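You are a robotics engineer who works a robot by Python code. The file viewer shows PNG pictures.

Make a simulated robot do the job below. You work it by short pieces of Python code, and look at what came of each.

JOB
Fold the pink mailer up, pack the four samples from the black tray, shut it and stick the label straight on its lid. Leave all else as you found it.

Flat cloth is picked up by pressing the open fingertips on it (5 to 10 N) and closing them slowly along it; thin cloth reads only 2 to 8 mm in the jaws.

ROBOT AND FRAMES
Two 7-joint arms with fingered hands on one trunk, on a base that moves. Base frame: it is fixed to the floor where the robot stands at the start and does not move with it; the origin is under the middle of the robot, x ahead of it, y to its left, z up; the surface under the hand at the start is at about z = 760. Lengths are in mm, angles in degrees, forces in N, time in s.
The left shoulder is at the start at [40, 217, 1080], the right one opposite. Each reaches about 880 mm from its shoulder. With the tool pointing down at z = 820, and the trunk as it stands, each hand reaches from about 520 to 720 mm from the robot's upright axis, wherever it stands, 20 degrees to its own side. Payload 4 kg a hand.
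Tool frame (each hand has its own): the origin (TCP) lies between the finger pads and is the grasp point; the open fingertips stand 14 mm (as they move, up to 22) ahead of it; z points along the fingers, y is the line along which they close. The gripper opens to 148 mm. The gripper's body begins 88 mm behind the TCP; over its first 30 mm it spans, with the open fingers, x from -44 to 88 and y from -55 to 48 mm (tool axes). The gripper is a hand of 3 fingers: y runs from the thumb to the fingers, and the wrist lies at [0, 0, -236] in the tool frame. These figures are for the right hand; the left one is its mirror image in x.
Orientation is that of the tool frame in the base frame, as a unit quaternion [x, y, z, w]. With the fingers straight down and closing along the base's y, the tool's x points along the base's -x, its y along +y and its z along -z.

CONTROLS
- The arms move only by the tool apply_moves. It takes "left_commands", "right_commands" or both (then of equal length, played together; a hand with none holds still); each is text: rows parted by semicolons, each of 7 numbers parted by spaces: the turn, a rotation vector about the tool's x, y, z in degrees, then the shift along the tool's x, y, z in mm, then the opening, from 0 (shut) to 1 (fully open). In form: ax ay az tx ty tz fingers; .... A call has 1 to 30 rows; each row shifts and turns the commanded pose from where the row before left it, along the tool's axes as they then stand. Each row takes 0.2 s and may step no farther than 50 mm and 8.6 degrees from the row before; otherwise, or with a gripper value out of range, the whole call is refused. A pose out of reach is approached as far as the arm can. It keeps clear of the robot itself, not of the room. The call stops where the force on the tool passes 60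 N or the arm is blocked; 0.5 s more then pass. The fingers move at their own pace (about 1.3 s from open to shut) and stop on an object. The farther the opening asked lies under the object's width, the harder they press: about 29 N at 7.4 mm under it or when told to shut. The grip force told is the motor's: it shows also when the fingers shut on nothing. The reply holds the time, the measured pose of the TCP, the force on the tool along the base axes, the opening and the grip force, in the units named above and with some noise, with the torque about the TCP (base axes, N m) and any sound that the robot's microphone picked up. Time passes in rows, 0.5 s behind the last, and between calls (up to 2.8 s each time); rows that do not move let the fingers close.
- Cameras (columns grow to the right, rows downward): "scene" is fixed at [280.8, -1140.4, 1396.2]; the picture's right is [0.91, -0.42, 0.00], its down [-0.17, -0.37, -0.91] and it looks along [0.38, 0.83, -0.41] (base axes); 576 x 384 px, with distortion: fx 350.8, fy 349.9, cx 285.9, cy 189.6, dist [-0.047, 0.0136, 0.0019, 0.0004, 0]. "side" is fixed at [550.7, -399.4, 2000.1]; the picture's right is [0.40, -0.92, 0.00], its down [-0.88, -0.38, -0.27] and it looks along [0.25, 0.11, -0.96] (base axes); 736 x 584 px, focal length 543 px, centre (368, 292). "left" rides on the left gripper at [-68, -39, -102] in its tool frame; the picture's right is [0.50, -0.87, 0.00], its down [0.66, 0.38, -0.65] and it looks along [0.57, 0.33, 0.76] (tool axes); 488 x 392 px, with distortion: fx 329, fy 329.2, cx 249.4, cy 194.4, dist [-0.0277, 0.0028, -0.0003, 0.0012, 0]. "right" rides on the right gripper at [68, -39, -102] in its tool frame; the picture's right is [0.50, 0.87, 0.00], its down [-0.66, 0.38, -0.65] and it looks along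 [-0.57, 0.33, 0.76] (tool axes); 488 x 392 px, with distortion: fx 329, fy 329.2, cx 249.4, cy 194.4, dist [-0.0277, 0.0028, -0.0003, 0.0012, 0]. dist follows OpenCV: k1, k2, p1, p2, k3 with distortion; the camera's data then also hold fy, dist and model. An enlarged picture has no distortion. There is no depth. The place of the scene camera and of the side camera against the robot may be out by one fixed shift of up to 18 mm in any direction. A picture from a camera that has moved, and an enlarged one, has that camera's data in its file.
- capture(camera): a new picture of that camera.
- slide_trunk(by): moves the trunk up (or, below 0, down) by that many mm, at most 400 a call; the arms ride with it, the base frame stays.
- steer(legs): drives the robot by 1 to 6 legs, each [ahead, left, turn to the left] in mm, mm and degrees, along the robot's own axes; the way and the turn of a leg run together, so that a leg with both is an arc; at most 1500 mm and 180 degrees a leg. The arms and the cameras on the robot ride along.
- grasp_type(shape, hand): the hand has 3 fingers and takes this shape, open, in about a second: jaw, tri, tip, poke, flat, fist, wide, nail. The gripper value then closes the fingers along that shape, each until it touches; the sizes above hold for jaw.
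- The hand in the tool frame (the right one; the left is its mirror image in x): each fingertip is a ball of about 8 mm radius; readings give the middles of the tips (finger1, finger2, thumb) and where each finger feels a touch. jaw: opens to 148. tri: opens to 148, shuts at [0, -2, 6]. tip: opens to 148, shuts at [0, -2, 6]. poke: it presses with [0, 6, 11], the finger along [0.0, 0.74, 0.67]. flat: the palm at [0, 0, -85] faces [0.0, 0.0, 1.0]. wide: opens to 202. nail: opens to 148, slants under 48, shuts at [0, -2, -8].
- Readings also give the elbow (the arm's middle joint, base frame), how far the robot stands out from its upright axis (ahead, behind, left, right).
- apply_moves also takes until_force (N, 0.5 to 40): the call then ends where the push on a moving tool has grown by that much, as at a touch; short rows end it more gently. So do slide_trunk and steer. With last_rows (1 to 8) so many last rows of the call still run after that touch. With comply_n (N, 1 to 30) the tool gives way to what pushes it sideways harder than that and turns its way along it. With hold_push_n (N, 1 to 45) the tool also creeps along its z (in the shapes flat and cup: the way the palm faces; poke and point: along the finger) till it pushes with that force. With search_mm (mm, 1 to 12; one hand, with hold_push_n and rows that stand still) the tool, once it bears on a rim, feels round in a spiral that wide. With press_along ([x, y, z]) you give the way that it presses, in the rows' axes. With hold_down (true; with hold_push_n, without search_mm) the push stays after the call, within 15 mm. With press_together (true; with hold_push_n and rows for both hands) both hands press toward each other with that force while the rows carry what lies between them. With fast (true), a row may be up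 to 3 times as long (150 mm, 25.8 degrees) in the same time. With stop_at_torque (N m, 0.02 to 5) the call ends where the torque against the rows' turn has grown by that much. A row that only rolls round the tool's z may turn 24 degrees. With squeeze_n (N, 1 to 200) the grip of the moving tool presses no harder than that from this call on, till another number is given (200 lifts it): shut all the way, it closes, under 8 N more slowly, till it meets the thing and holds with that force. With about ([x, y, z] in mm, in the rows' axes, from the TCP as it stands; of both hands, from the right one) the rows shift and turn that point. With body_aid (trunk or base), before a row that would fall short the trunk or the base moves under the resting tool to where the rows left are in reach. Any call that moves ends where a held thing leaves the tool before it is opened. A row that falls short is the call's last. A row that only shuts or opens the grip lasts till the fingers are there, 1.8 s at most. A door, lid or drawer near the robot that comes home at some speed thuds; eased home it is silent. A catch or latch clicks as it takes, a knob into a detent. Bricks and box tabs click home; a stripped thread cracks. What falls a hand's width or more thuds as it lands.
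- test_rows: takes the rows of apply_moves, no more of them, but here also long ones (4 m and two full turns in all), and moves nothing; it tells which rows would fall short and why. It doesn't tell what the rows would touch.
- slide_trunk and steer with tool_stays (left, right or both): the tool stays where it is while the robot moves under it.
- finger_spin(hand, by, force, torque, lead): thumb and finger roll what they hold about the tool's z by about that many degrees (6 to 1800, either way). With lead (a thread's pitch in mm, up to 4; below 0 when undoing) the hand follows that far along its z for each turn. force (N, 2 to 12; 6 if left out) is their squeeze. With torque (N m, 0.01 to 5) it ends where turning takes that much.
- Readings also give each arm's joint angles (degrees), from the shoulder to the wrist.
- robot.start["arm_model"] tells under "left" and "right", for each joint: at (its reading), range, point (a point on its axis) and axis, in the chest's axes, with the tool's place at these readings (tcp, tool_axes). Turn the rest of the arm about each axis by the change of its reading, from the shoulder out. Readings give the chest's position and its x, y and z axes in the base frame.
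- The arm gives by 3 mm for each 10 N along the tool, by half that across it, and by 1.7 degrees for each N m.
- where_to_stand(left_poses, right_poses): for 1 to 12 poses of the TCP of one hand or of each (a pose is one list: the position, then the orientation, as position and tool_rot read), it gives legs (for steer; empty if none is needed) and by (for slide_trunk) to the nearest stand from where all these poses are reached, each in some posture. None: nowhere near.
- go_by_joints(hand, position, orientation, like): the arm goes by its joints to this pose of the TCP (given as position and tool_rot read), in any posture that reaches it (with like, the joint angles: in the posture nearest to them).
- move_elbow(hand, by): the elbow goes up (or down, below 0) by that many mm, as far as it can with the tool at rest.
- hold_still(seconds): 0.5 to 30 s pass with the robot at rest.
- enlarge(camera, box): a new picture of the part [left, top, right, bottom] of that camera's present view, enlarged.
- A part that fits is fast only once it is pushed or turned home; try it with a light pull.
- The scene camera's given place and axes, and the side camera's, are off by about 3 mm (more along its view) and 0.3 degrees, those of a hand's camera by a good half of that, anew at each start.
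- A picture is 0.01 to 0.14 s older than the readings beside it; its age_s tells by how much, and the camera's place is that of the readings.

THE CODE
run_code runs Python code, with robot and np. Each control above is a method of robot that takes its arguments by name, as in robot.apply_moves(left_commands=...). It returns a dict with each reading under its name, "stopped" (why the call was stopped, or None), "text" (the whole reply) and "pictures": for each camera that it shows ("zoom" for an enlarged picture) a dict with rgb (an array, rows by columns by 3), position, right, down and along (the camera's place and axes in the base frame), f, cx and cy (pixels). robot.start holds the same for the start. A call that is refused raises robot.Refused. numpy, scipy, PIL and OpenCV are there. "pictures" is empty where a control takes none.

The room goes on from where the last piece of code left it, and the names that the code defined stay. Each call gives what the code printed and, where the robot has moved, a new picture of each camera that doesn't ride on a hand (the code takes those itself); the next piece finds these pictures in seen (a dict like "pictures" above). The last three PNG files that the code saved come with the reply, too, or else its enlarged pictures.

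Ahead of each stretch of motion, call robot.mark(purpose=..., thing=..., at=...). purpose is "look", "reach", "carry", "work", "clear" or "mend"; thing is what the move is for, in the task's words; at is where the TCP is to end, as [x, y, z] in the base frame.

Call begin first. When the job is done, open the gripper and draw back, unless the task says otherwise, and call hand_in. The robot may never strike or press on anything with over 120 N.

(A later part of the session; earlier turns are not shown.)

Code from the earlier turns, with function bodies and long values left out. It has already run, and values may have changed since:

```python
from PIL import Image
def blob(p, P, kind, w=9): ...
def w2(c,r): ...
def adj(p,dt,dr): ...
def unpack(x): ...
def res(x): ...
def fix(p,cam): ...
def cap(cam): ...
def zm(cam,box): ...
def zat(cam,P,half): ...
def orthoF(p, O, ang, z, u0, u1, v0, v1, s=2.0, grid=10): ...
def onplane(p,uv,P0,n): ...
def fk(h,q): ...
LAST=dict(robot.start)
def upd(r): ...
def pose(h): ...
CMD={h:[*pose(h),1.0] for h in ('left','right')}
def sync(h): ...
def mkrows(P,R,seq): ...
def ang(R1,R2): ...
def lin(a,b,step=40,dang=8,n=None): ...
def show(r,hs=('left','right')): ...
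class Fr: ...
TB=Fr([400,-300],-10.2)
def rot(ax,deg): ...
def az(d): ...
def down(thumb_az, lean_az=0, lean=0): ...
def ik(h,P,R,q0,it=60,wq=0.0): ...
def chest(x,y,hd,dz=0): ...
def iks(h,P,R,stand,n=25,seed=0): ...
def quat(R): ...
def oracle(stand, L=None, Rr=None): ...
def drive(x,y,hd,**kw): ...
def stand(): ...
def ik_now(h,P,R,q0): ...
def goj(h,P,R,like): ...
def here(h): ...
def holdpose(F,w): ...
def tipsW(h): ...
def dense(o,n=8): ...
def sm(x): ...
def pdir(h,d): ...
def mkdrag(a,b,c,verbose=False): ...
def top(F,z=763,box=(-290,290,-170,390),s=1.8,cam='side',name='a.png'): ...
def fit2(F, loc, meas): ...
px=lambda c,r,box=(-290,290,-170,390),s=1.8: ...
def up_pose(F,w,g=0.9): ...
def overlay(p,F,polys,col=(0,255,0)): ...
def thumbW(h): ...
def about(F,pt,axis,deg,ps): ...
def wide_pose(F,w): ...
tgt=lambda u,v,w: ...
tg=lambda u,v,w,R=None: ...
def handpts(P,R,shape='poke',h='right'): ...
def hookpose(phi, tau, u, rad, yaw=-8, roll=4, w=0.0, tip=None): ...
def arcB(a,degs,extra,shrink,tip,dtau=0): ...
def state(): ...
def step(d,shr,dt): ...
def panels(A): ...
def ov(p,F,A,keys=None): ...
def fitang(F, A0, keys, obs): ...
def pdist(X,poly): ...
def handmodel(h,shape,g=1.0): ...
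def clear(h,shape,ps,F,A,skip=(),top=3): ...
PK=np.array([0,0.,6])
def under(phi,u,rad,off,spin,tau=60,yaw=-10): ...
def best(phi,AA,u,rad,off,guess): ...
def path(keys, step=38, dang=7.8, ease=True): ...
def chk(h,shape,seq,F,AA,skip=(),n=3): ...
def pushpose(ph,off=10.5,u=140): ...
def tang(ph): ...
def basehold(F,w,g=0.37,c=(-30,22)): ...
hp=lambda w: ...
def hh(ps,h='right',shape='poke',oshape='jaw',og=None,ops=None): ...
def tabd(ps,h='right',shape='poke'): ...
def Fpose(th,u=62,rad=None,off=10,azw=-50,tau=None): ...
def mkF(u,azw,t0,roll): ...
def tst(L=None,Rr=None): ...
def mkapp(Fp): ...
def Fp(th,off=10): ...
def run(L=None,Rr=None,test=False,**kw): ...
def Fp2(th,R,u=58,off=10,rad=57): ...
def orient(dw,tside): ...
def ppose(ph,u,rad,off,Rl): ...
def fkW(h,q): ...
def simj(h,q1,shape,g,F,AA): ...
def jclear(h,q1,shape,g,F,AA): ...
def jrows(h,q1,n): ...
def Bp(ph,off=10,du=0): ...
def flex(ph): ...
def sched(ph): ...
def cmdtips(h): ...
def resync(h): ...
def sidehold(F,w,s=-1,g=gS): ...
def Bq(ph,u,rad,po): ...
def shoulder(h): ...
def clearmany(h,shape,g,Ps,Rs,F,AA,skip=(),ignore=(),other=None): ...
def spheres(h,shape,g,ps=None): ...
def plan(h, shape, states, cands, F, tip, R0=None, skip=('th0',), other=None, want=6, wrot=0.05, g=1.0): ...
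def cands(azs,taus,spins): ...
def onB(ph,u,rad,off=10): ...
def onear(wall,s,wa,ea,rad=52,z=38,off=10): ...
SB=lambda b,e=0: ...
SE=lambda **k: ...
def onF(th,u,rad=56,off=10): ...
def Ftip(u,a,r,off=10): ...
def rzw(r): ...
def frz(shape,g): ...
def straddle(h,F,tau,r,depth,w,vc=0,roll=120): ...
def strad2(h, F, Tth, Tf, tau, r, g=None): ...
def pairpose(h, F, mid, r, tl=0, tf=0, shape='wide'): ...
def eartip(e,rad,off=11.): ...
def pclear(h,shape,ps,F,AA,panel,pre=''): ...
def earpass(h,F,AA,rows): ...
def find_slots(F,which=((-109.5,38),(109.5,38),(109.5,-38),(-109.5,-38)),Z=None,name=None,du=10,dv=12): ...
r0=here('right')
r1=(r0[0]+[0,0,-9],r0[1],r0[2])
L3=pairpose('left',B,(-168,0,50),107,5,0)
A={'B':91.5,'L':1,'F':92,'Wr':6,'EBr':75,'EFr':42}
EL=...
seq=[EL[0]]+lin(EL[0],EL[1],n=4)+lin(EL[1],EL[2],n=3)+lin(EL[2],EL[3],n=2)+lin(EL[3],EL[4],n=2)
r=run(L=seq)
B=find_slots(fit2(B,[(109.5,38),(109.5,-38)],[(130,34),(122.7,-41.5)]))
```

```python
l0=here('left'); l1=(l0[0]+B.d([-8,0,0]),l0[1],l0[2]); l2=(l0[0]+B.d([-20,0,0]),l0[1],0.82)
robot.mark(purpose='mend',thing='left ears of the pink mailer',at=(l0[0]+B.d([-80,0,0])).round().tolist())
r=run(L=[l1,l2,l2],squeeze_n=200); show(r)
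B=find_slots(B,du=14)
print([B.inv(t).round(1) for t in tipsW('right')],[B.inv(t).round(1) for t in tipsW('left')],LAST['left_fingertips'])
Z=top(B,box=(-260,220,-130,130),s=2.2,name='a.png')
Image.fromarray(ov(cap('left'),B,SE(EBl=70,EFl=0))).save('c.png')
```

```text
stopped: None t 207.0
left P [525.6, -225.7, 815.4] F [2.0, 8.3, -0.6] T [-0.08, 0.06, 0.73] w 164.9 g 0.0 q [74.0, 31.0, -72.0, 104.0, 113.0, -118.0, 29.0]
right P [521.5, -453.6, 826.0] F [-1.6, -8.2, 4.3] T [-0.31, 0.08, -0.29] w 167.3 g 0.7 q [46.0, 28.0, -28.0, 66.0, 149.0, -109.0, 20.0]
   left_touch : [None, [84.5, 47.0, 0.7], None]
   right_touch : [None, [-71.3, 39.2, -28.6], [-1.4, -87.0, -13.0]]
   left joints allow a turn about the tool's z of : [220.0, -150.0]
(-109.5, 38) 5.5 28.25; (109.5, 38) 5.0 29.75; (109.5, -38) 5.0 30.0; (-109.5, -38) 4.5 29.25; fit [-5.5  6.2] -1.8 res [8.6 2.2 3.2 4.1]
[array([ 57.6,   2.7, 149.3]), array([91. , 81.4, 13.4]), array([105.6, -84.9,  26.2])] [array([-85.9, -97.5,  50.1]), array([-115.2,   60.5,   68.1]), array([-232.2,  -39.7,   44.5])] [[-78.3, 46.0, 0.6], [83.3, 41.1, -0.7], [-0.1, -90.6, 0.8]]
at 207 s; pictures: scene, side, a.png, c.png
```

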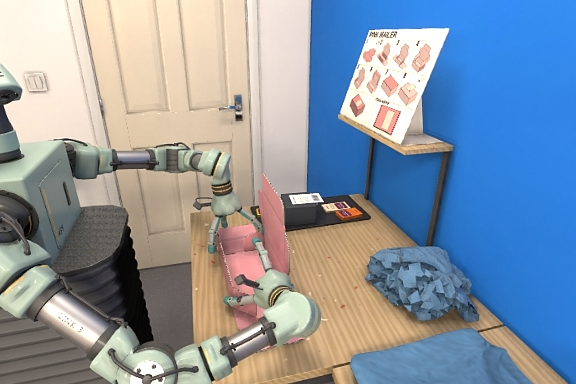

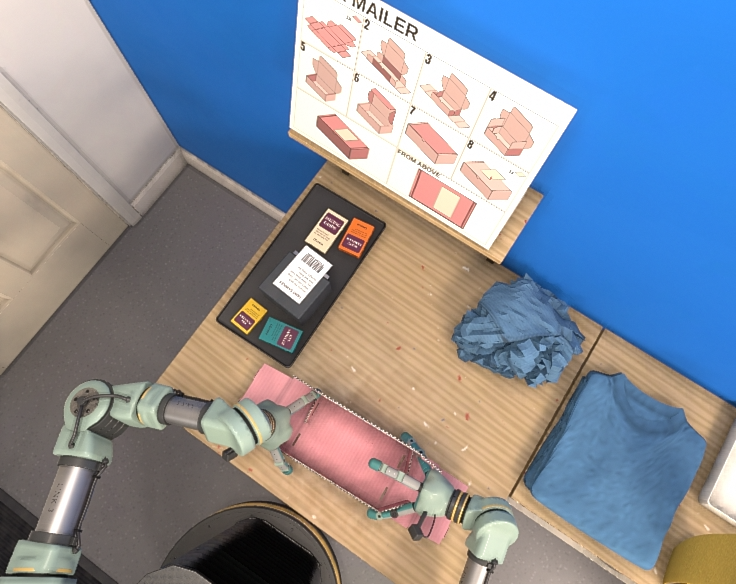

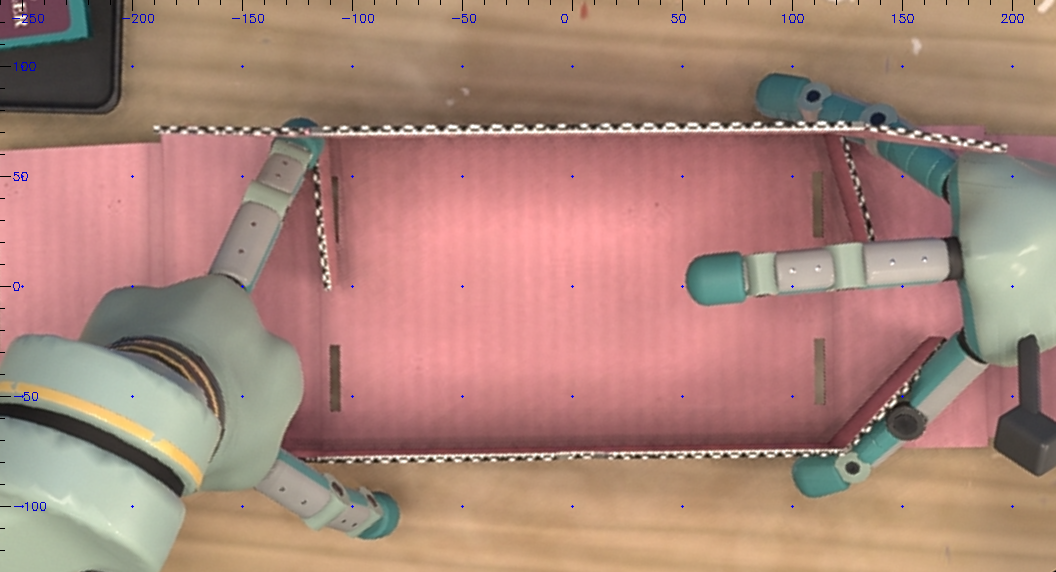

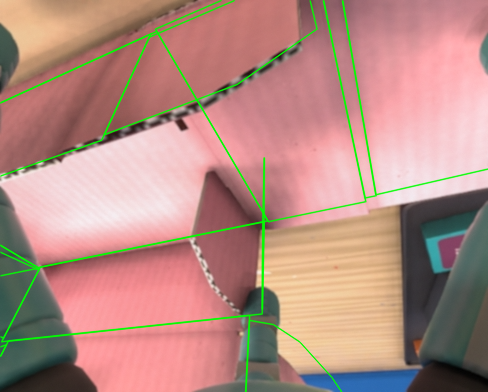

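```python
l0=here('left'); l1=(l0[0]+B.d([-22,-8,0]),l0[1],l0[2]); l2=(l0[0]+B.d([-68,-14,-4]),l0[1],l0[2])
r=run(L=path([l0,l1,l2],16)); show(r)
B=find_slots(B,du=16,dv=22); B=find_slots(B)
print([B.inv(t).round(1) for t in tipsW('right')],[B.inv(t).round(1) for t in tipsW('left')],LAST['left_fingertips'])
Z=top(B,box=(-260,220,-130,130),s=2.2,name='a.png')
Image.fromarray(ov(cap('left'),B,SE(EBl=45,EFl=0))).save('c.png')
```

```text
stopped: None t 208.5
left P [518.8, -161.1, 814.3] F [-0.1, -0.4, 0.4] T [-0.01, -0.03, -0.01] w 167.1 g 0.0 q [72.0, 41.0, -70.0, 110.0, 114.0, -116.0, 22.0]
right P [521.9, -449.5, 823.4] F [-0.9, -0.6, 0.9] T [-0.01, 0.12, 0.04] w 166.6 g 0.6 q [46.0, 27.0, -28.0, 65.0, 149.0, -110.0, 20.0]
   right_touch : [None, [-69.5, 39.1, -26.4], [-2.1, -86.7, -12.8]]
   left joints allow a turn about the tool's z of : [220.0, -160.0]
(-109.5, 38) 32.0 14.0; (109.5, 38) 12.25 17.75; (109.5, -38) 5.75 29.75; (-109.5, -38) 5.25 29.75; fit [-1.4 -6. ] 1.83 res [0.1 0.1]
(-109.5, 38) 5.0 29.75; (109.5, 38) 4.75 29.5; (109.5, -38) 5.0 29.75; (-109.5, -38) 4.75 29.75; fit [-0.1  0.1] 0.09 res [0.2 0.2 0.2 0.1]
[array([ 55.9,   6.3, 146.9]), array([87.9, 83.1, 11.7]), array([101.3, -81.5,  23.7])] [array([-152.8, -103. ,   49.1]), array([-168.4,   51.5,   67. ]), array([-295.5,  -36.9,   43. ])] [[-78.3, 46.0, 0.6], [78.0, 45.2, -0.5], [-0.1, -90.6, 0.8]]
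at 209 s; pictures: scene, side, a.png, c.png
```

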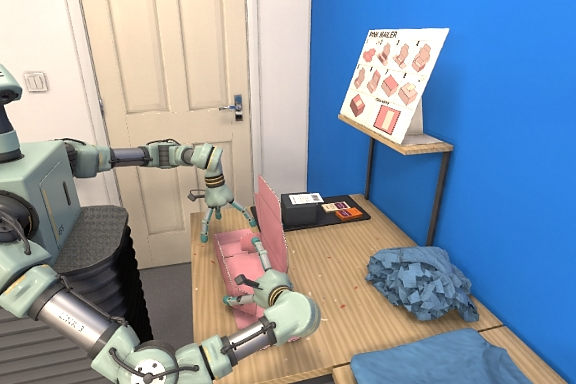

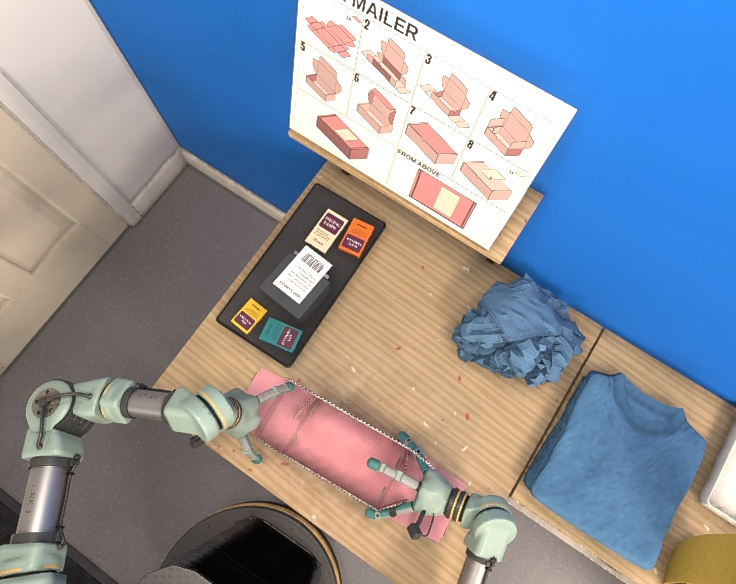

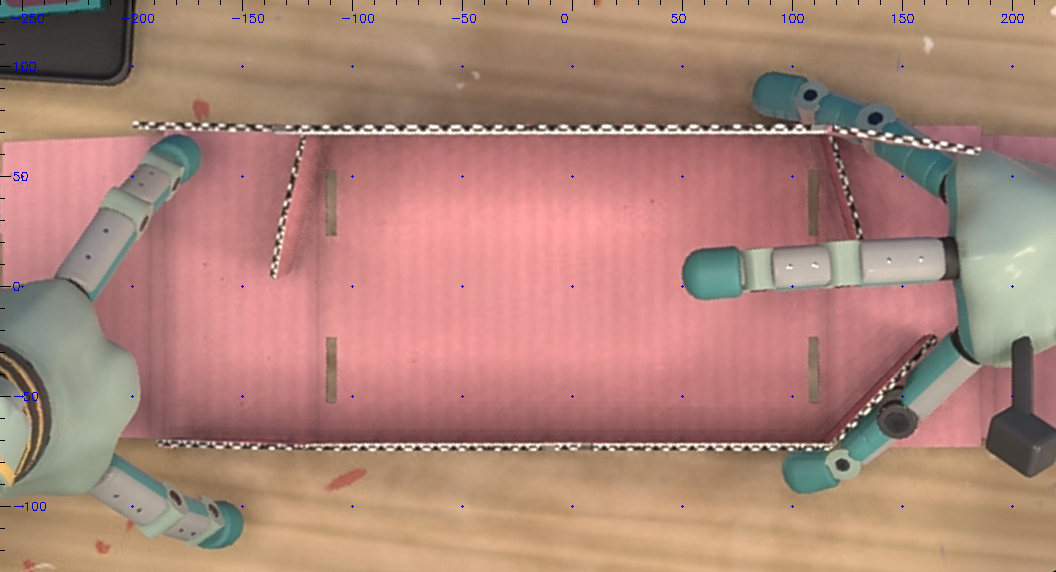

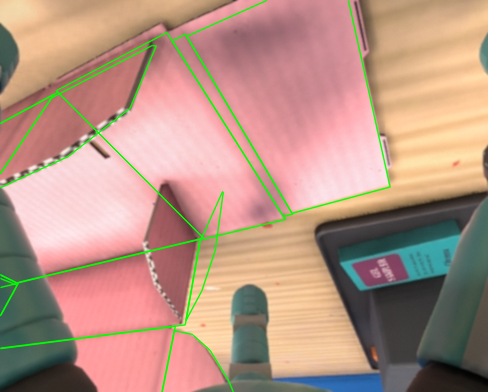

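```python
A={'B':92,'L':-2,'F':93,'Wr':6,'EBr':78,'EFr':45,'EBl':78}
l0=here('left'); K=[pairpose('left',B,m,30,8,5) for m in ((-166,-63,52),(-163,-30,52),(-147,-9,53),(-125,0,54),(-101,2,54))]
ap=lin(l0,K[0],n=6); ap=[(p[0],p[1],g) for p,g in zip(lin(l0,K[0],n=3)+[K[0]]*3,[l0[2],0.7,0.55,0.4,0.25,K[0][2]])]
chk('left','wide',ap,B,A)
for k,e in zip(K,(0,30,60,90,127)): print(e,clear('left','wide',k,B,SE(EFl=e,EBl=max(e,78)),top=3))
sw=path(K,12,4); print(len(sw),tst(L=ap+sw))
robot.mark(purpose='work',thing='left ears of the pink mailer',at=K[-1][0].round().tolist())
r=run(L=ap); show(r); print([B.inv(t).round(1) for t in tipsW('left')])
```

```text
clearance [(8.9, 'f10.0', 'EFl', 5), (11.8, 'f10.0', 'EFl', 4), (17.7, 'f20.0', 'EBl', 2)]
0 [(8.9, 'f10.0', 'EFl'), (13.7, 'f10.5', 'EFl'), (20.5, 'f11.0', 'EFl')]
30 [(2.8, 'f10.0', 'EFl'), (6.0, 'f10.5', 'EFl'), (11.3, 'f11.0', 'EFl')]
60 [(1.7, 'f10.0', 'EFl'), (2.2, 'f10.5', 'EFl'), (5.5, 'f11.0', 'EFl')]
90 [(-1.4, 'f10.5', 'EFl'), (-0.7, 'f20.5', 'EBl'), (0.3, 'f11.0', 'EFl')]
127 [(-0.4, 'f11.0', 'EFl'), (0.6, 'f20.5', 'EBl'), (0.9, 'f10.5', 'EFl')]
10 OK
stopped: None t 212.3
left P [483.7, -181.9, 815.2] F [0.5, 1.1, -0.1] T [0.02, 0.03, 0.0] w 40.4 g 0.0 q [73.0, 39.0, -71.0, 116.0, 117.0, -117.0, 25.0]
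right P [521.9, -449.5, 823.4] F [0.1, -0.2, 0.9] T [0.0, 0.12, 0.01] w 166.6 g 0.1 q [46.0, 27.0, -28.0, 65.0, 149.0, -110.0, 20.0]
   left_mean force : [0.0, -0.1, -0.16]
   right_mean force : [-0.06, 0.12, 0.7]
   right_touch : [None, [-69.1, 39.4, -26.2], [-2.3, -87.2, -12.7]]
   left joints allow a turn about the tool's z of : [220.0, -160.0]
[array([-171.1,  -78.7,   50.9]), array([-171.4,  -45.1,   53.8]), array([-206.2,  -62. ,   47.3])]
at 212 s; pictures: scene, side
```

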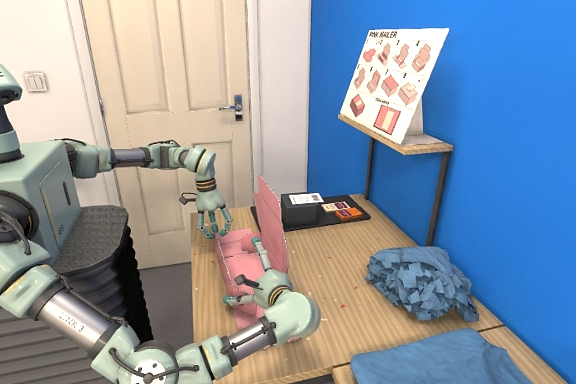

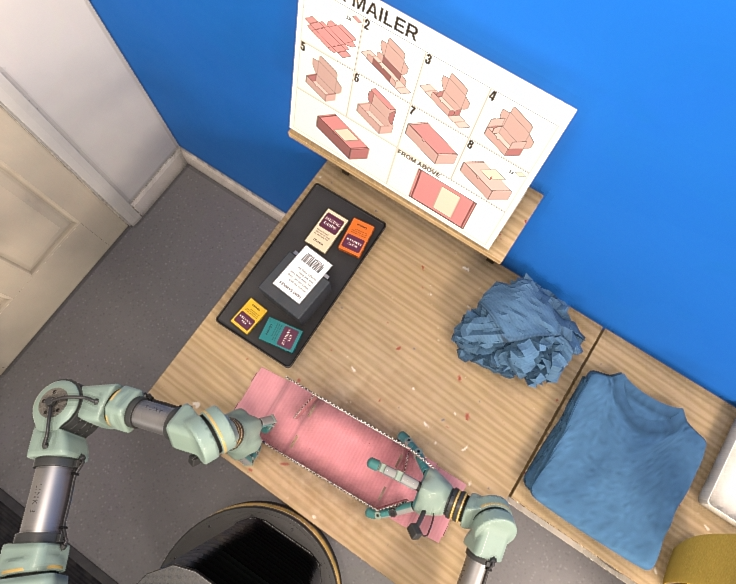

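```python
print(LAST['left_fingertips'],LAST['left_width'],CMD['left'][2])
print(robot.test_rows(left_commands='0 0 0 0 0 0 %.3f'%CMD['left'][2])['text'])
Image.fromarray(ov(cap('left'),B,A)).save('c.png'); Z=top(B,box=(-260,-40,-130,130),s=3,name='a.png')
```

```text
[[-16.6, 10.2, 3.0], [17.1, 10.1, 3.0], [-0.1, -25.1, 4.3]] 40.4 0.21782178217821782
every row is in reach
left fingertips at the last pose, as now bent (base frame): [[464.0, -193.0, 811.0], [499.0, -196.0, 814.0], [486.0, -160.0, 808.0]]
at 212 s; pictures: scene, side, c.png, a.png
```

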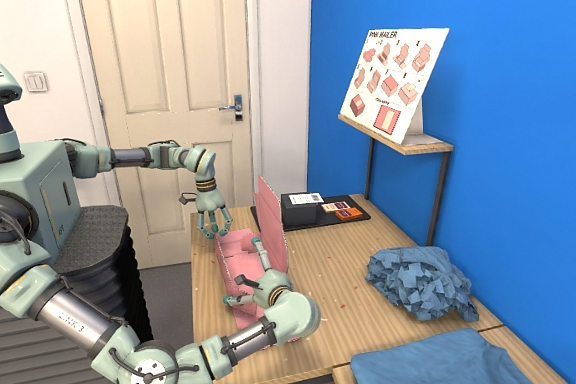

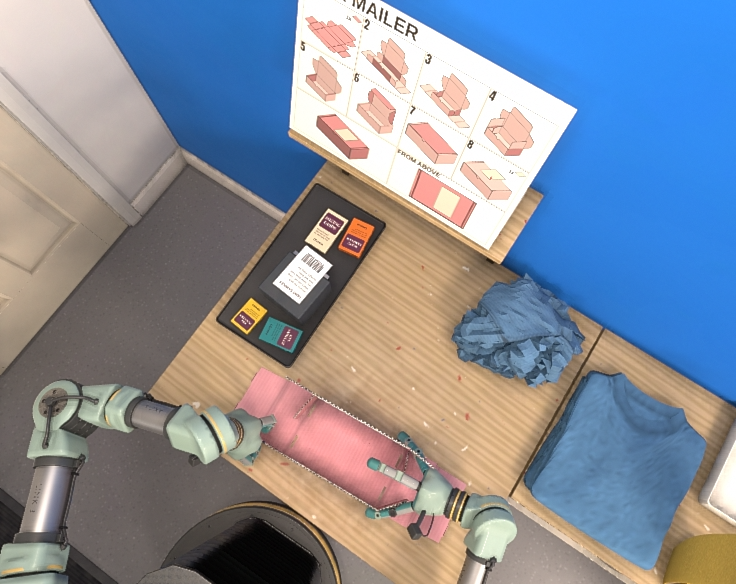

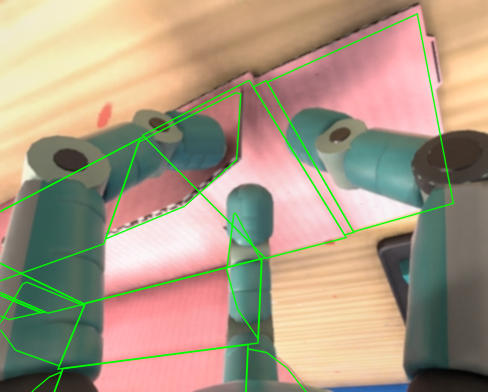

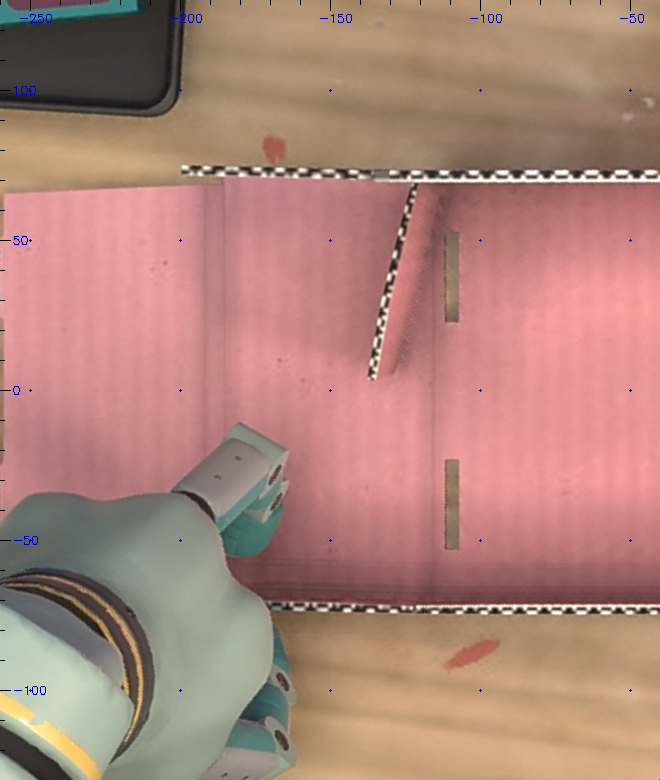

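```python
K=[(k[0]+[0,0,-3],k[1],0.295) for k in K]
sw=[(p[0],p[1],0.295) for p in path([here('left')]+K[1:4],12,4)]
r=run(L=sw); show(r); 
B=find_slots(B,du=14,dv=20)
print([B.inv(t).round(1) for t in tipsW('left')],LAST['left_fingertips'])
Image.fromarray(ov(cap('left'),B,SE(EBl=90,EFl=90))).save('c.png'); Image.fromarray(ov(zat('scene',B.p(-110,0,40),40),B,SE(EBl=90,EFl=90),['EBl','EFl','F'])).save('b.png')
```

```text
stopped: None t 214.6
left P [543.3, -228.1, 811.9] F [-1.7, 8.1, 0.1] T [-0.16, -0.02, -0.31] w 59.5 g 0.0 q [73.0, 29.0, -70.0, 98.0, 114.0, -118.0, 17.0]
right P [522.2, -454.5, 821.8] F [1.1, -7.2, -0.6] T [-0.25, -0.01, -0.13] w 167.0 g 0.8 q [46.0, 27.0, -28.0, 65.0, 149.0, -110.0, 20.0]
   left_touch : [[-45.6, 32.3, -13.2], [44.4, 33.0, -7.8], None]
   right_touch : [None, [-73.1, 39.0, -28.9], [-2.6, -86.1, -13.5]]
   left joints allow a turn about the tool's z of : [210.0, -190.0]
(-109.5, 38) 5.25 29.75; (109.5, 38) 5.0 29.75; (109.5, -38) 5.5 29.75; (-109.5, -38) 28.0 14.0; fit [4.6 4.7] -1.36 res [0.2 0.1 0.2]
[array([-129.1,  -38. ,   44. ]), array([-128.5,   26.3,   49.7]), array([-182.6,   -6.4,   41.2])] [[-32.1, 15.7, 5.8], [32.4, 17.7, 5.8], [0.2, -37.4, 6.0]]
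at 215 s; pictures: scene, side, c.png, b.png
```

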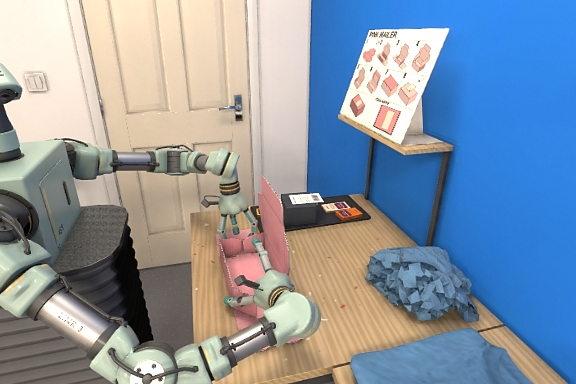

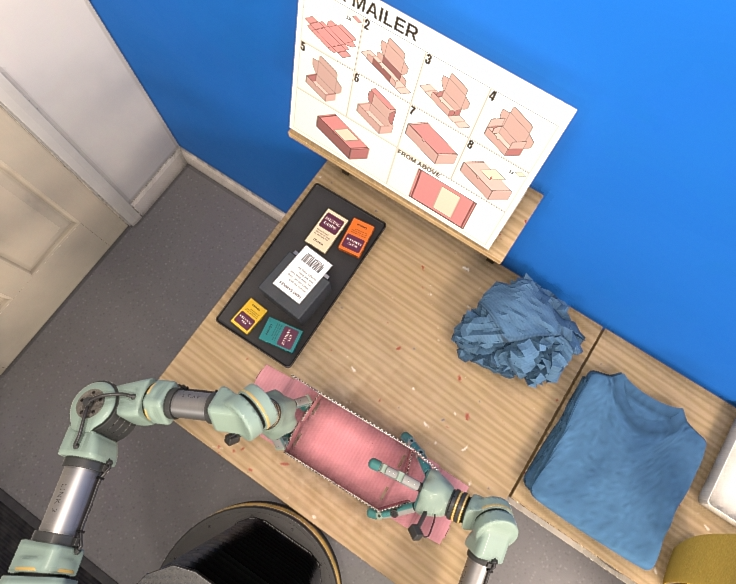

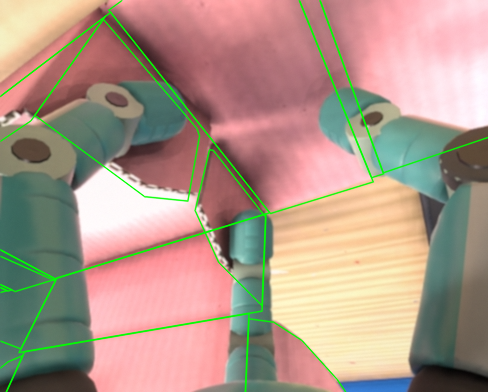

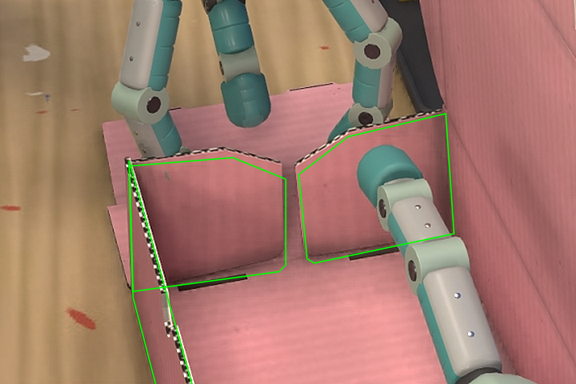

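```python
l0=here('left'); l1=(l0[0]+B.d([27,5,0]),l0[1],l0[2])
r=run(L=lin(l0,l1,n=4)); show(r,('left',))
Image.fromarray(ov(zat('scene',B.p(-110,0,40),40),B,SE(EBl=125,EFl=125),['EBl','EFl','F'])).save('b.png')
l2=(l0[0]+B.d([-12,5,4]),l0[1],l0[2])
robot.mark(purpose='clear',thing='left ears of the pink mailer',at=l2[0].round().tolist())
r=run(L=lin(l1,l2,n=4)); show(r)
B=find_slots(B,du=14,dv=20)
print([B.inv(t).round(1) for t in tipsW('right')],[B.inv(t).round(1) for t in tipsW('left')])
Z=top(B,box=(-260,220,-130,130),s=2.2,name='a.png')
Image.fromarray(ov(zat('scene',B.p(-110,0,40),40),B,SE(EBl=90,EFl=90),['EBl','EFl','F'])).save('c.png')
```

```text
stopped: None t 216.1
left P [545.2, -250.4, 812.6] F [-3.5, 22.5, 3.4] T [-0.41, 0.06, -1.16] w 59.8 g 0.0 q [73.0, 26.0, -70.0, 96.0, 114.0, -118.0, 16.0]
   left_touch : [[-49.0, 27.5, -18.7], [48.9, 33.8, -7.3], None]
   right_touch : [None, [-74.6, 40.6, -32.7], [-1.5, -83.4, -24.3]]
   left joints allow a turn about the tool's z of : [210.0, -190.0]
stopped: None t 217.6
left P [548.2, -217.7, 815.6] F [0.6, -0.7, 0.0] T [-0.03, -0.05, -0.01] w 60.7 g 0.1 q [74.0, 30.0, -70.0, 98.0, 115.0, -118.0, 16.0]
right P [521.7, -449.3, 822.5] F [-0.7, 0.4, -0.5] T [0.01, 0.0, 0.01] w 167.2 g 0.7 q [46.0, 27.0, -28.0, 65.0, 149.0, -110.0, 20.0]
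   right_touch : [None, [-71.3, 39.1, -27.8], [-1.9, -86.5, -17.4]]
   left joints allow a turn about the tool's z of : [210.0, -170.0]
(-109.5, 38) 28.0 11.5; (109.5, 38) 13.75 15.5; (109.5, -38) 5.75 29.75; (-109.5, -38) 8.5 29.25; fit [-1.9 -4. ] 1.61 res [0. 0.]
[array([ 53.2,   4.9, 146. ]), array([87.1, 83.9, 10.2]), array([ 97.5, -83.1,  23.2])] [array([-131.2,  -26.5,   48.7]), array([-135.7,   38.3,   53. ]), array([-191.5,    6.4,   44.8])]
at 218 s; pictures: scene, side, b.png, a.png, c.png
```

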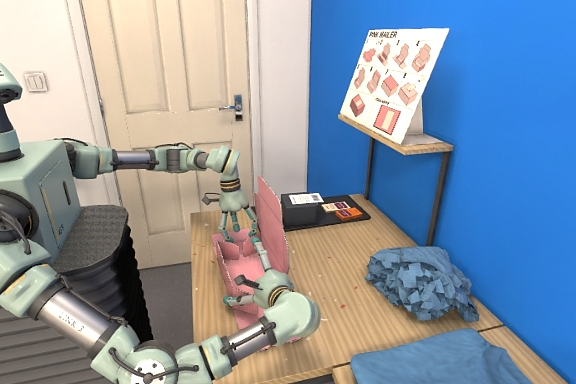

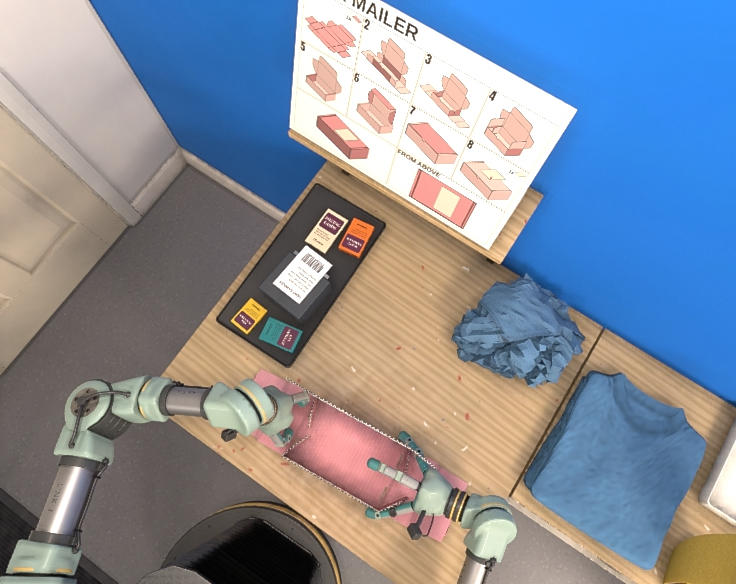

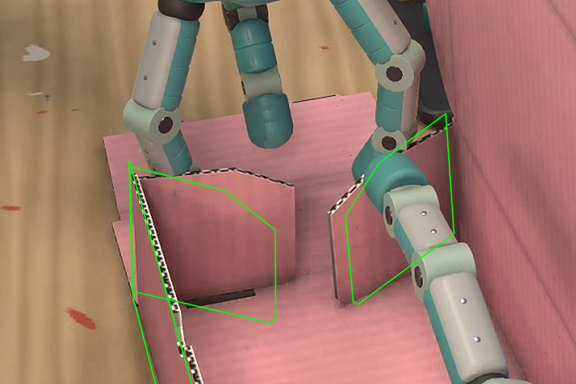

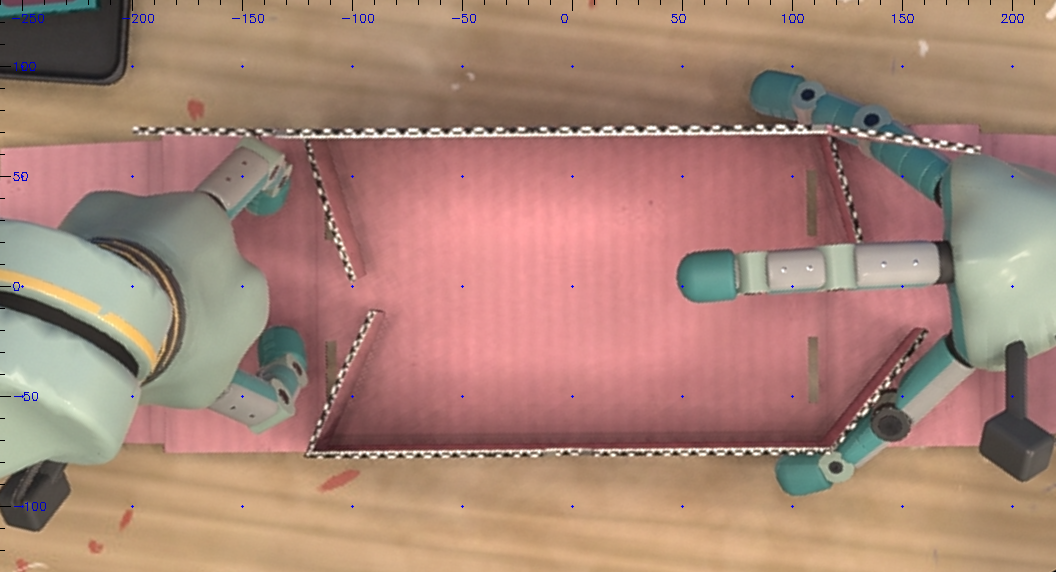

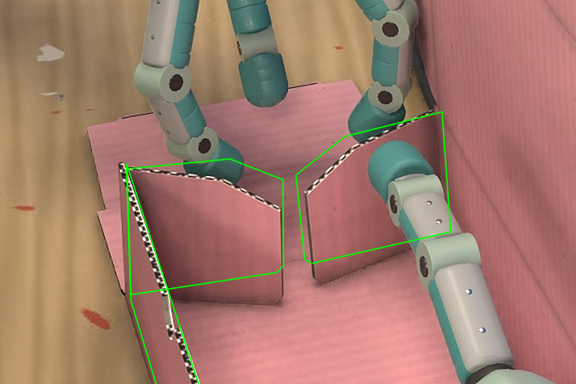

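```python
B=find_slots(B,which=((109.5,38),(109.5,-38),(-109.5,-38)))
A={'B':92,'L':-2,'F':92,'Wr':6,'EBr':78,'EFr':48,'EBl':110,'EFl':118}
l0=here('left'); pp=lambda m,tf=4:(*pairpose('left',B,m,37.8,6,tf)[:2],0.295)
K=[pp((-128,2,74)),pp((-100,0,80)),pp((-76,-1,74)),pp((-77,-1,56)),pp((-100.5,-1,56))]
for k in K: print(clear('left','wide',k,B,A,top=2))
seq=path([l0]+K[:4],16,4)+lin(K[3],K[4],n=4); print(len(seq),tst(L=seq)); chk('left','wide',seq[:-4],B,A)
robot.mark(purpose='mend',thing='left ears of the pink mailer',at=K[-1][0].round().tolist())
r=run(L=seq); show(r)
print([B.inv(t).round(1) for t in tipsW('left')])
Z=top(B,box=(-260,220,-130,130),s=2.2,name='a.png')
Image.fromarray(ov(zat('scene',B.p(-110,0,40),40),B,SE(EBl=90,EFl=90),['EBl','EFl','F'])).save('c.png')
```

```text
(109.5, 38) 5.0 29.5; (109.5, -38) 4.75 29.75; (-109.5, -38) 6.0 28.25; fit [-0.2  0.2] -0.07 res [0.5 0.3 0.3]
[(7.3, 'f22.0', 'Wl'), (11.4, 'f21.5', 'Wl')]
[(4.9, 'f10.0', 'EFl'), (8.3, 'f20.0', 'EBl')]
[(8.2, 'f10.0', 'EFl'), (10.3, 'f22.0', 'L')]
[(4.2, 'f10.0', 'EFl'), (6.6, 'f10.5', 'EFl')]
[(-9.9, 'f10.5', 'EFl'), (-9.1, 'f20.0', 'EBl')]
11 OK
clearance [(3.4, 'f10.0', 'EFl', 3), (4.2, 'f10.0', 'EFl', 6), (4.9, 'f10.0', 'EFl', 5)]
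stopped: None t 220.4
left P [540.3, -254.6, 815.9] F [-0.6, -2.9, -0.1] T [-0.01, 0.01, 0.02] w 60.3 g 0.2 q [76.0, 25.0, -73.0, 95.0, 116.0, -119.0, 20.0]
right P [521.8, -448.8, 822.8] F [0.2, 2.2, 0.1] T [0.13, -0.01, 0.0] w 166.8 g 0.8 q [45.0, 27.0, -28.0, 65.0, 149.0, -110.0, 19.0]
   left_touch : [[-32.3, 12.7, 6.0], [30.6, 13.1, 6.1], None]
   right_touch : [None, [-71.1, 39.7, -24.7], [-2.7, -86.4, -16.1]]
   left joints allow a turn about the tool's z of : [210.0, -190.0]
[array([-97.1, -32.2,  47.9]), array([-98.3,  33.6,  52.2]), array([-154.1,    1.2,   46.3])]
at 220 s; pictures: scene, side, a.png, c.png
```

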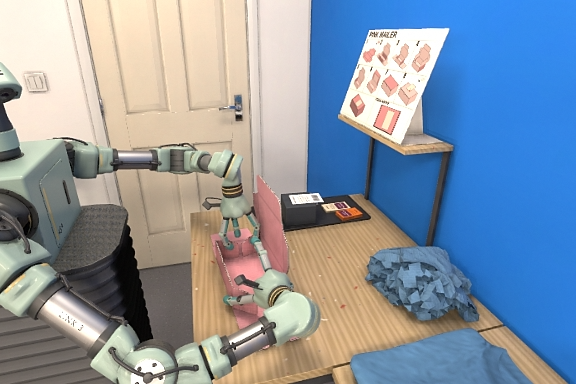

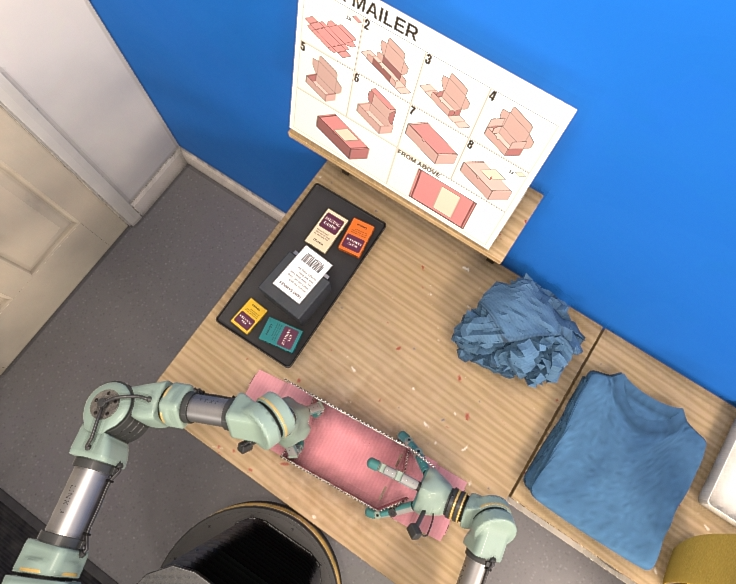

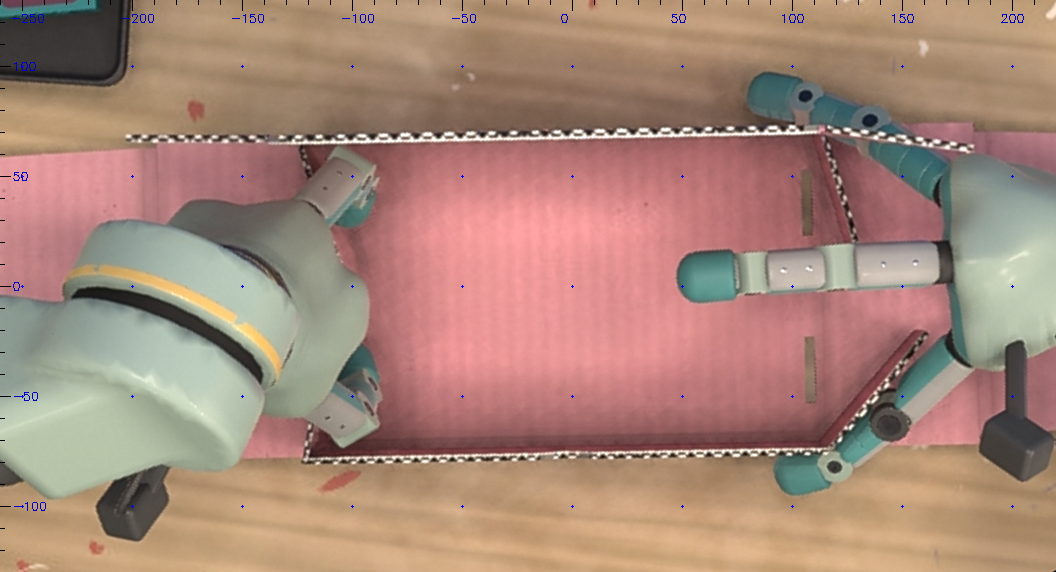

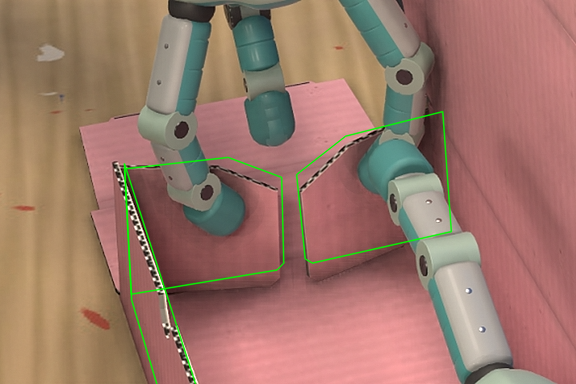

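```python
l0=here('left'); l1=(l0[0]+B.d([-8,0,0]),l0[1],l0[2])
r=run(L=lin(l0,l1,n=2)); show(r,('left',))
B=find_slots(B,which=((109.5,38),(109.5,-38)))
Image.fromarray(ov(zat('scene',B.p(-110,0,40),40),B,SE(EBl=90,EFl=90),['EBl','EFl','F'])).save('c.png')
Image.fromarray(ov(cap('left'),B,SE(EBl=90,EFl=90))).save('b.png')
print(B.O,B.a,TB.inv(B.O),B.a-TB.a)
```

```text
stopped: None t 221.4
left P [540.9, -246.9, 816.5] F [-0.8, -2.5, -0.2] T [-0.01, 0.0, -0.01] w 60.7 g 0.0 q [75.0, 26.0, -72.0, 96.0, 116.0, -120.0, 20.0]
   left_touch : [[-33.2, 11.4, 5.2], [32.5, 12.2, 5.0], None]
   right_touch : [None, [-71.4, 40.6, -24.3], [-1.5, -86.0, -15.6]]
   left joints allow a turn about the tool's z of : [210.0, -190.0]
(109.5, 38) 5.25 29.5; (109.5, -38) 5.25 29.75; fit [-2.8 -2.4] 1.36 res [0.2 0.2]
[ 526.69862116 -368.23485147  761.        ] -4.030997430832391 [ 44.7200487  136.77957743   0.        ] 6.169002569167608
at 221 s; pictures: scene, side, c.png, b.png
```

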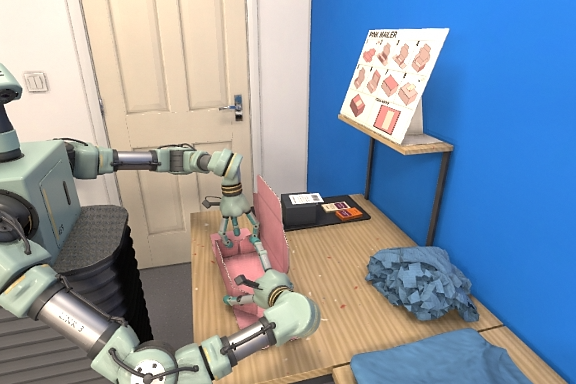

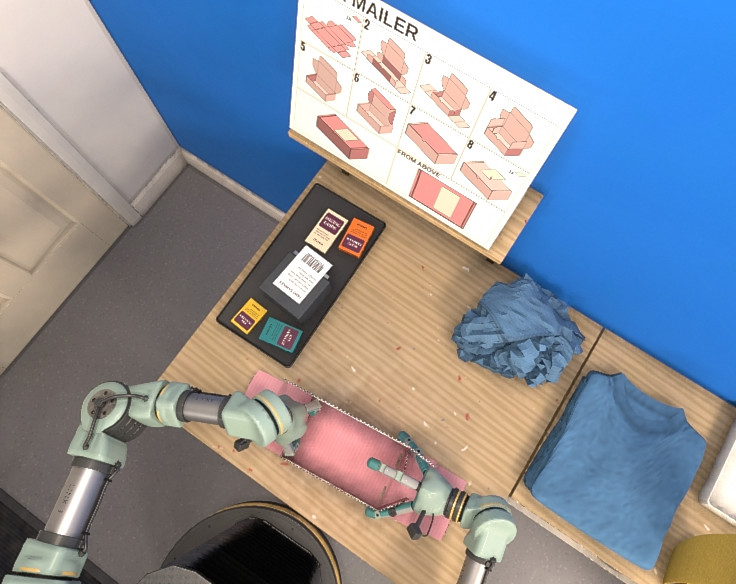

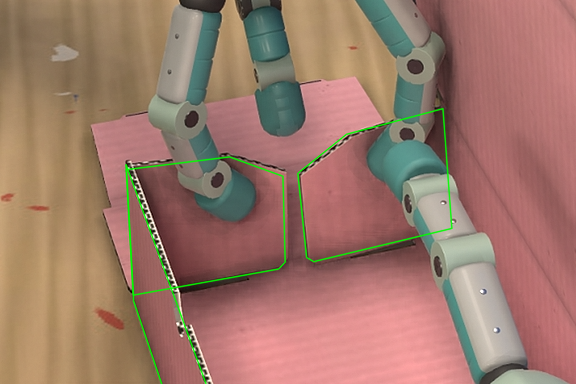

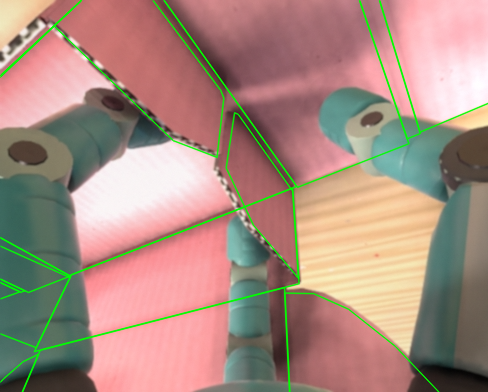

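```python
A={'B':92,'L':-2,'F':92,'Wr':6,'EBr':78,'EFr':48,'EBl':90,'EFl':90}
def oninner(s,S,Rr_,I,d,v,off=10):
    a1,a2,a3=np.radians([S,S+Rr_,S+Rr_+I]); e=lambda a:np.array([np.cos(a),np.sin(a)])
    p=np.array([116,0.5])+69*e(a1)+7*e(a2)+d*e(a3)+off*np.array([np.sin(a3),-np.cos(a3)])
    return np.array([s*p[0],v,p[1]])
def hookR(F,azw,tau,spin=0): return F.R(down(azw,azw,tau)@rot([0,0,1],spin))
q0=np.array(LAST['left_joint angles'])
def robrel(P):
    x,y,hd=LAST['robot x, y, heading']; return (rot([0,0,1],-hd)@(np.array(P)-[x,y,0])).round()
for azw in (270,250,235,220):
    R=hookR(B,azw,55); out=[]
    for S in (0,45,88):
        T=oninner(-1,S,0.28*S,0.25*S,40,-54); P=B.p(T)-R@np.array(PK); W=P-236*R[:,2]
        q,e=ik_now('left',P,R,q0); out.append((S,robrel(W).tolist(),np.round(q).tolist(),round(float(e),1),clear('left','poke',(P,R,1),B,SE(Sl=S,Rl=0.28*S,Il=0.25*S),skip=('th0',),top=9)[:0]))
    print(azw); [print('  ',o) for o in out]
```

```text
270
   (0, [264.0, 183.0, 890.0], [28.0, 43.0, -62.0, 140.0, 31.0, -116.0, 111.0], 0.1, [])
   (45, [267.0, 143.0, 989.0], [54.0, 35.0, -72.0, 142.0, 80.0, -161.0, 152.0], 38.1, [])
   (88, [275.0, 46.0, 1011.0], [98.0, 13.0, -114.0, 139.0, 90.0, -138.0, 170.0], 48.5, [])
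250
   (0, [271.0, 251.0, 890.0], [17.0, 52.0, -46.0, 139.0, 28.0, -79.0, 77.0], 0.0, [])
   (45, [274.0, 212.0, 989.0], [44.0, 49.0, -58.0, 142.0, 53.0, -108.0, 97.0], 54.9, [])
   (88, [282.0, 115.0, 1011.0], [59.0, 29.0, -71.0, 142.0, 66.0, -133.0, 121.0], 17.6, [])
235
   (0, [291.0, 299.0, 890.0], [12.0, 57.0, -36.0, 134.0, 41.0, -57.0, 48.0], 0.2, [])
   (45, [294.0, 260.0, 989.0], [35.0, 55.0, -44.0, 142.0, 57.0, -81.0, 67.0], 19.4, [])
   (88, [302.0, 162.0, 1011.0], [51.0, 37.0, -59.0, 142.0, 60.0, -105.0, 87.0], 12.3, [])
220
   (0, [323.0, 340.0, 890.0], [13.0, 60.0, -32.0, 126.0, 67.0, -46.0, 13.0], 0.2, [])
   (45, [326.0, 300.0, 989.0], [31.0, 58.0, -35.0, 136.0, 73.0, -66.0, 35.0], 0.0, [])
   (88, [334.0, 203.0, 1011.0], [45.0, 41.0, -48.0, 138.0, 68.0, -85.0, 56.0], 0.1, [])
at 221 s; pictures: none, as the robot has not moved
```

```python
Bd=Fr(TB.p(TB.inv(B.O)[0],22,0),TB.a+1.0)   # where the box is to be, front edge overhanging
def flapA(S,n='l',k=0.3): return SE(**{'S'+n:S,'R'+n:k*S,'I'+n:0.9*k*S})
cs=cands(range(195,271,15),range(15,66,10),range(-60,61,20))
Ss=(0,12,25,40,55,70,88)
stH=[(oninner(-1,S,0.3*S,0.27*S,50,-54),flapA(S)) for S in Ss]
for azw in (225,235,245,255):
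  for spin in (-30,0,30):
    R=hookR(Bd,azw,55,spin); print(azw,spin,[clear('left','poke',(Bd.p(T)-R@np.array(PK),R,1),Bd,AA,skip=('th0',),top=40) for T,AA in stH[:1]][0][:0],
       clearmany('left','poke',1,np.array([Bd.p(stH[0][0])-R@np.array(PK)]),R[None],Bd,stH[0][1],skip=('th0',)).round(),
       [float(clearmany('left','poke',1,np.array([Bd.p(T)-R@np.array(PK)]),R[None],Bd,AA,skip=('th0',)).round()[0]) for T,AA in stH[1:]],(Bd.M.T@R@np.array([0,0.74,0.67])).round(2))
print([TB.inv(Bd.p(*p)).round() for p in ((-242,-66,0),(242,-66,0),(-242,-54,0))])
```

```text
225 -30 [] [-1.] [1.0, 5.0, 7.0, 10.0, 10.0, 8.0] [0.39 0.91 0.14]
225 0 [] [-2.] [3.0, 7.0, 8.0, 13.0, 13.0, 9.0] [0.69 0.69 0.22]
225 30 [] [-4.] [2.0, 8.0, 12.0, 16.0, 17.0, 12.0] [0.91 0.39 0.14]
235 -30 [] [-0.] [1.0, 3.0, 6.0, 7.0, 7.0, 6.0] [0.22 0.96 0.14]
235 0 [] [-1.] [3.0, 6.0, 7.0, 11.0, 11.0, 8.0] [0.56 0.8  0.22]
235 30 [] [-4.] [2.0, 7.0, 11.0, 14.0, 15.0, 11.0] [0.83 0.54 0.14]
245 -30 [] [0.] [1.0, 2.0, 3.0, 4.0, 5.0, 5.0] [0.05 0.99 0.14]
245 0 [] [0.] [3.0, 5.0, 7.0, 9.0, 8.0, 6.0] [0.41 0.88 0.22]
245 30 [] [-3.] [1.0, 6.0, 10.0, 12.0, 13.0, 10.0] [0.72 0.67 0.14]
255 -30 [] [0.] [0.0, 1.0, 1.0, 2.0, 2.0, 3.0] [-0.12  0.98  0.14]
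255 0 [] [1.] [2.0, 4.0, 5.0, 6.0, 6.0, 5.0] [0.25 0.94 0.22]
255 30 [] [-2.] [1.0, 5.0, 8.0, 10.0, 10.0, 8.0] [0.59 0.79 0.14]
[array([-196.,  -48.,    0.]), array([288., -40.,   0.]), array([-196.,  -36.,    0.])]
at 221 s; pictures: none, as the robot has not moved
```

```python
Rh=hookR(B,238,55,0); l0=here('left')
k1=(l0[0]+B.d([5,0,14]),l0[1],l0[2]); k2=(l0[0]+B.d([0,-6,36]),l0[1],l0[2])
Wt=(B.p(-256,-88,45)-Rh@np.array(PK),Rh,l0[2])
k3=(l0[0]+B.d([-50,-25,42]),lin(l0,Wt,n=4)[0][1],l0[2])
seq=path([l0,k1,k2,k3,Wt],30,8); chk('left','wide',seq[1:],B,A); print(len(seq),tst(L=seq)); print(clear('left','wide',(Wt[0],Wt[1],0.5),B,A))
robot.mark(purpose='reach',thing='left side flap of the pink mailer',at=Wt[0].round().tolist())
r=run(L=seq)
r=upd(robot.grasp_type(shape='poke',hand='left')); CMD['left'][2]=1.0; show(r)
B=find_slots(B)
Z=top(B,box=(-300,220,-130,130),s=2,name='a.png'); print(B.O,B.a,TB.inv(B.O),B.a-TB.a)
```

```text
clearance [(6.0, 'th0.0', 'table', 10), (13.5, 'th0.0', 'table', 9), (15.6, 'f22.0', 'Wl', 0)]
12 left hand would fall short: row 11, 12 (row 11: joint 4 at its end (1 is at the shoulder); short by 7.0 mm and 3.0 degrees; the last pose is in reach 
[(-10.9, 'th0.0', 'table'), (-7.6, 'th0.5', 'table'), (-2.7, 'th1.0', 'table')]
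SHORT [('left hand out of reach, approached as far as the arm can', 'row 11 (row 11: joint 4 at its end (1 is at the shoulder); short by 8.0 mm and 3.0 degrees)')]
stopped: None t 226.5
left P [462.7, -114.4, 820.4] F [0.4, 0.2, 0.0] T [0.01, -0.03, -0.06] w 0.1 g 0.1 q [28.0, 67.0, -44.0, 144.0, 54.0, -70.0, 58.0]
right P [521.1, -450.8, 823.2] F [0.3, 0.9, 0.2] T [0.05, 0.03, 0.02] w 166.3 g 0.0 q [46.0, 27.0, -28.0, 65.0, 149.0, -110.0, 19.0]
   right_touch : [None, [-71.7, 40.3, -25.0], [-2.4, -85.5, -16.4]]
(-109.5, 38) 4.75 29.5; (109.5, 38) 4.75 29.75; (109.5, -38) 5.0 29.5; (-109.5, -38) 4.75 30.25; fit [-0.3 -0.4] 0.25 res [0.1 0.3 0.3 0.2]
[ 526.35929211 -367.86694087  761.        ] -3.77603666000903 [ 44.4180427  136.38045992   0.        ] 6.423963339990969
at 226 s; pictures: scene, side, a.png
```

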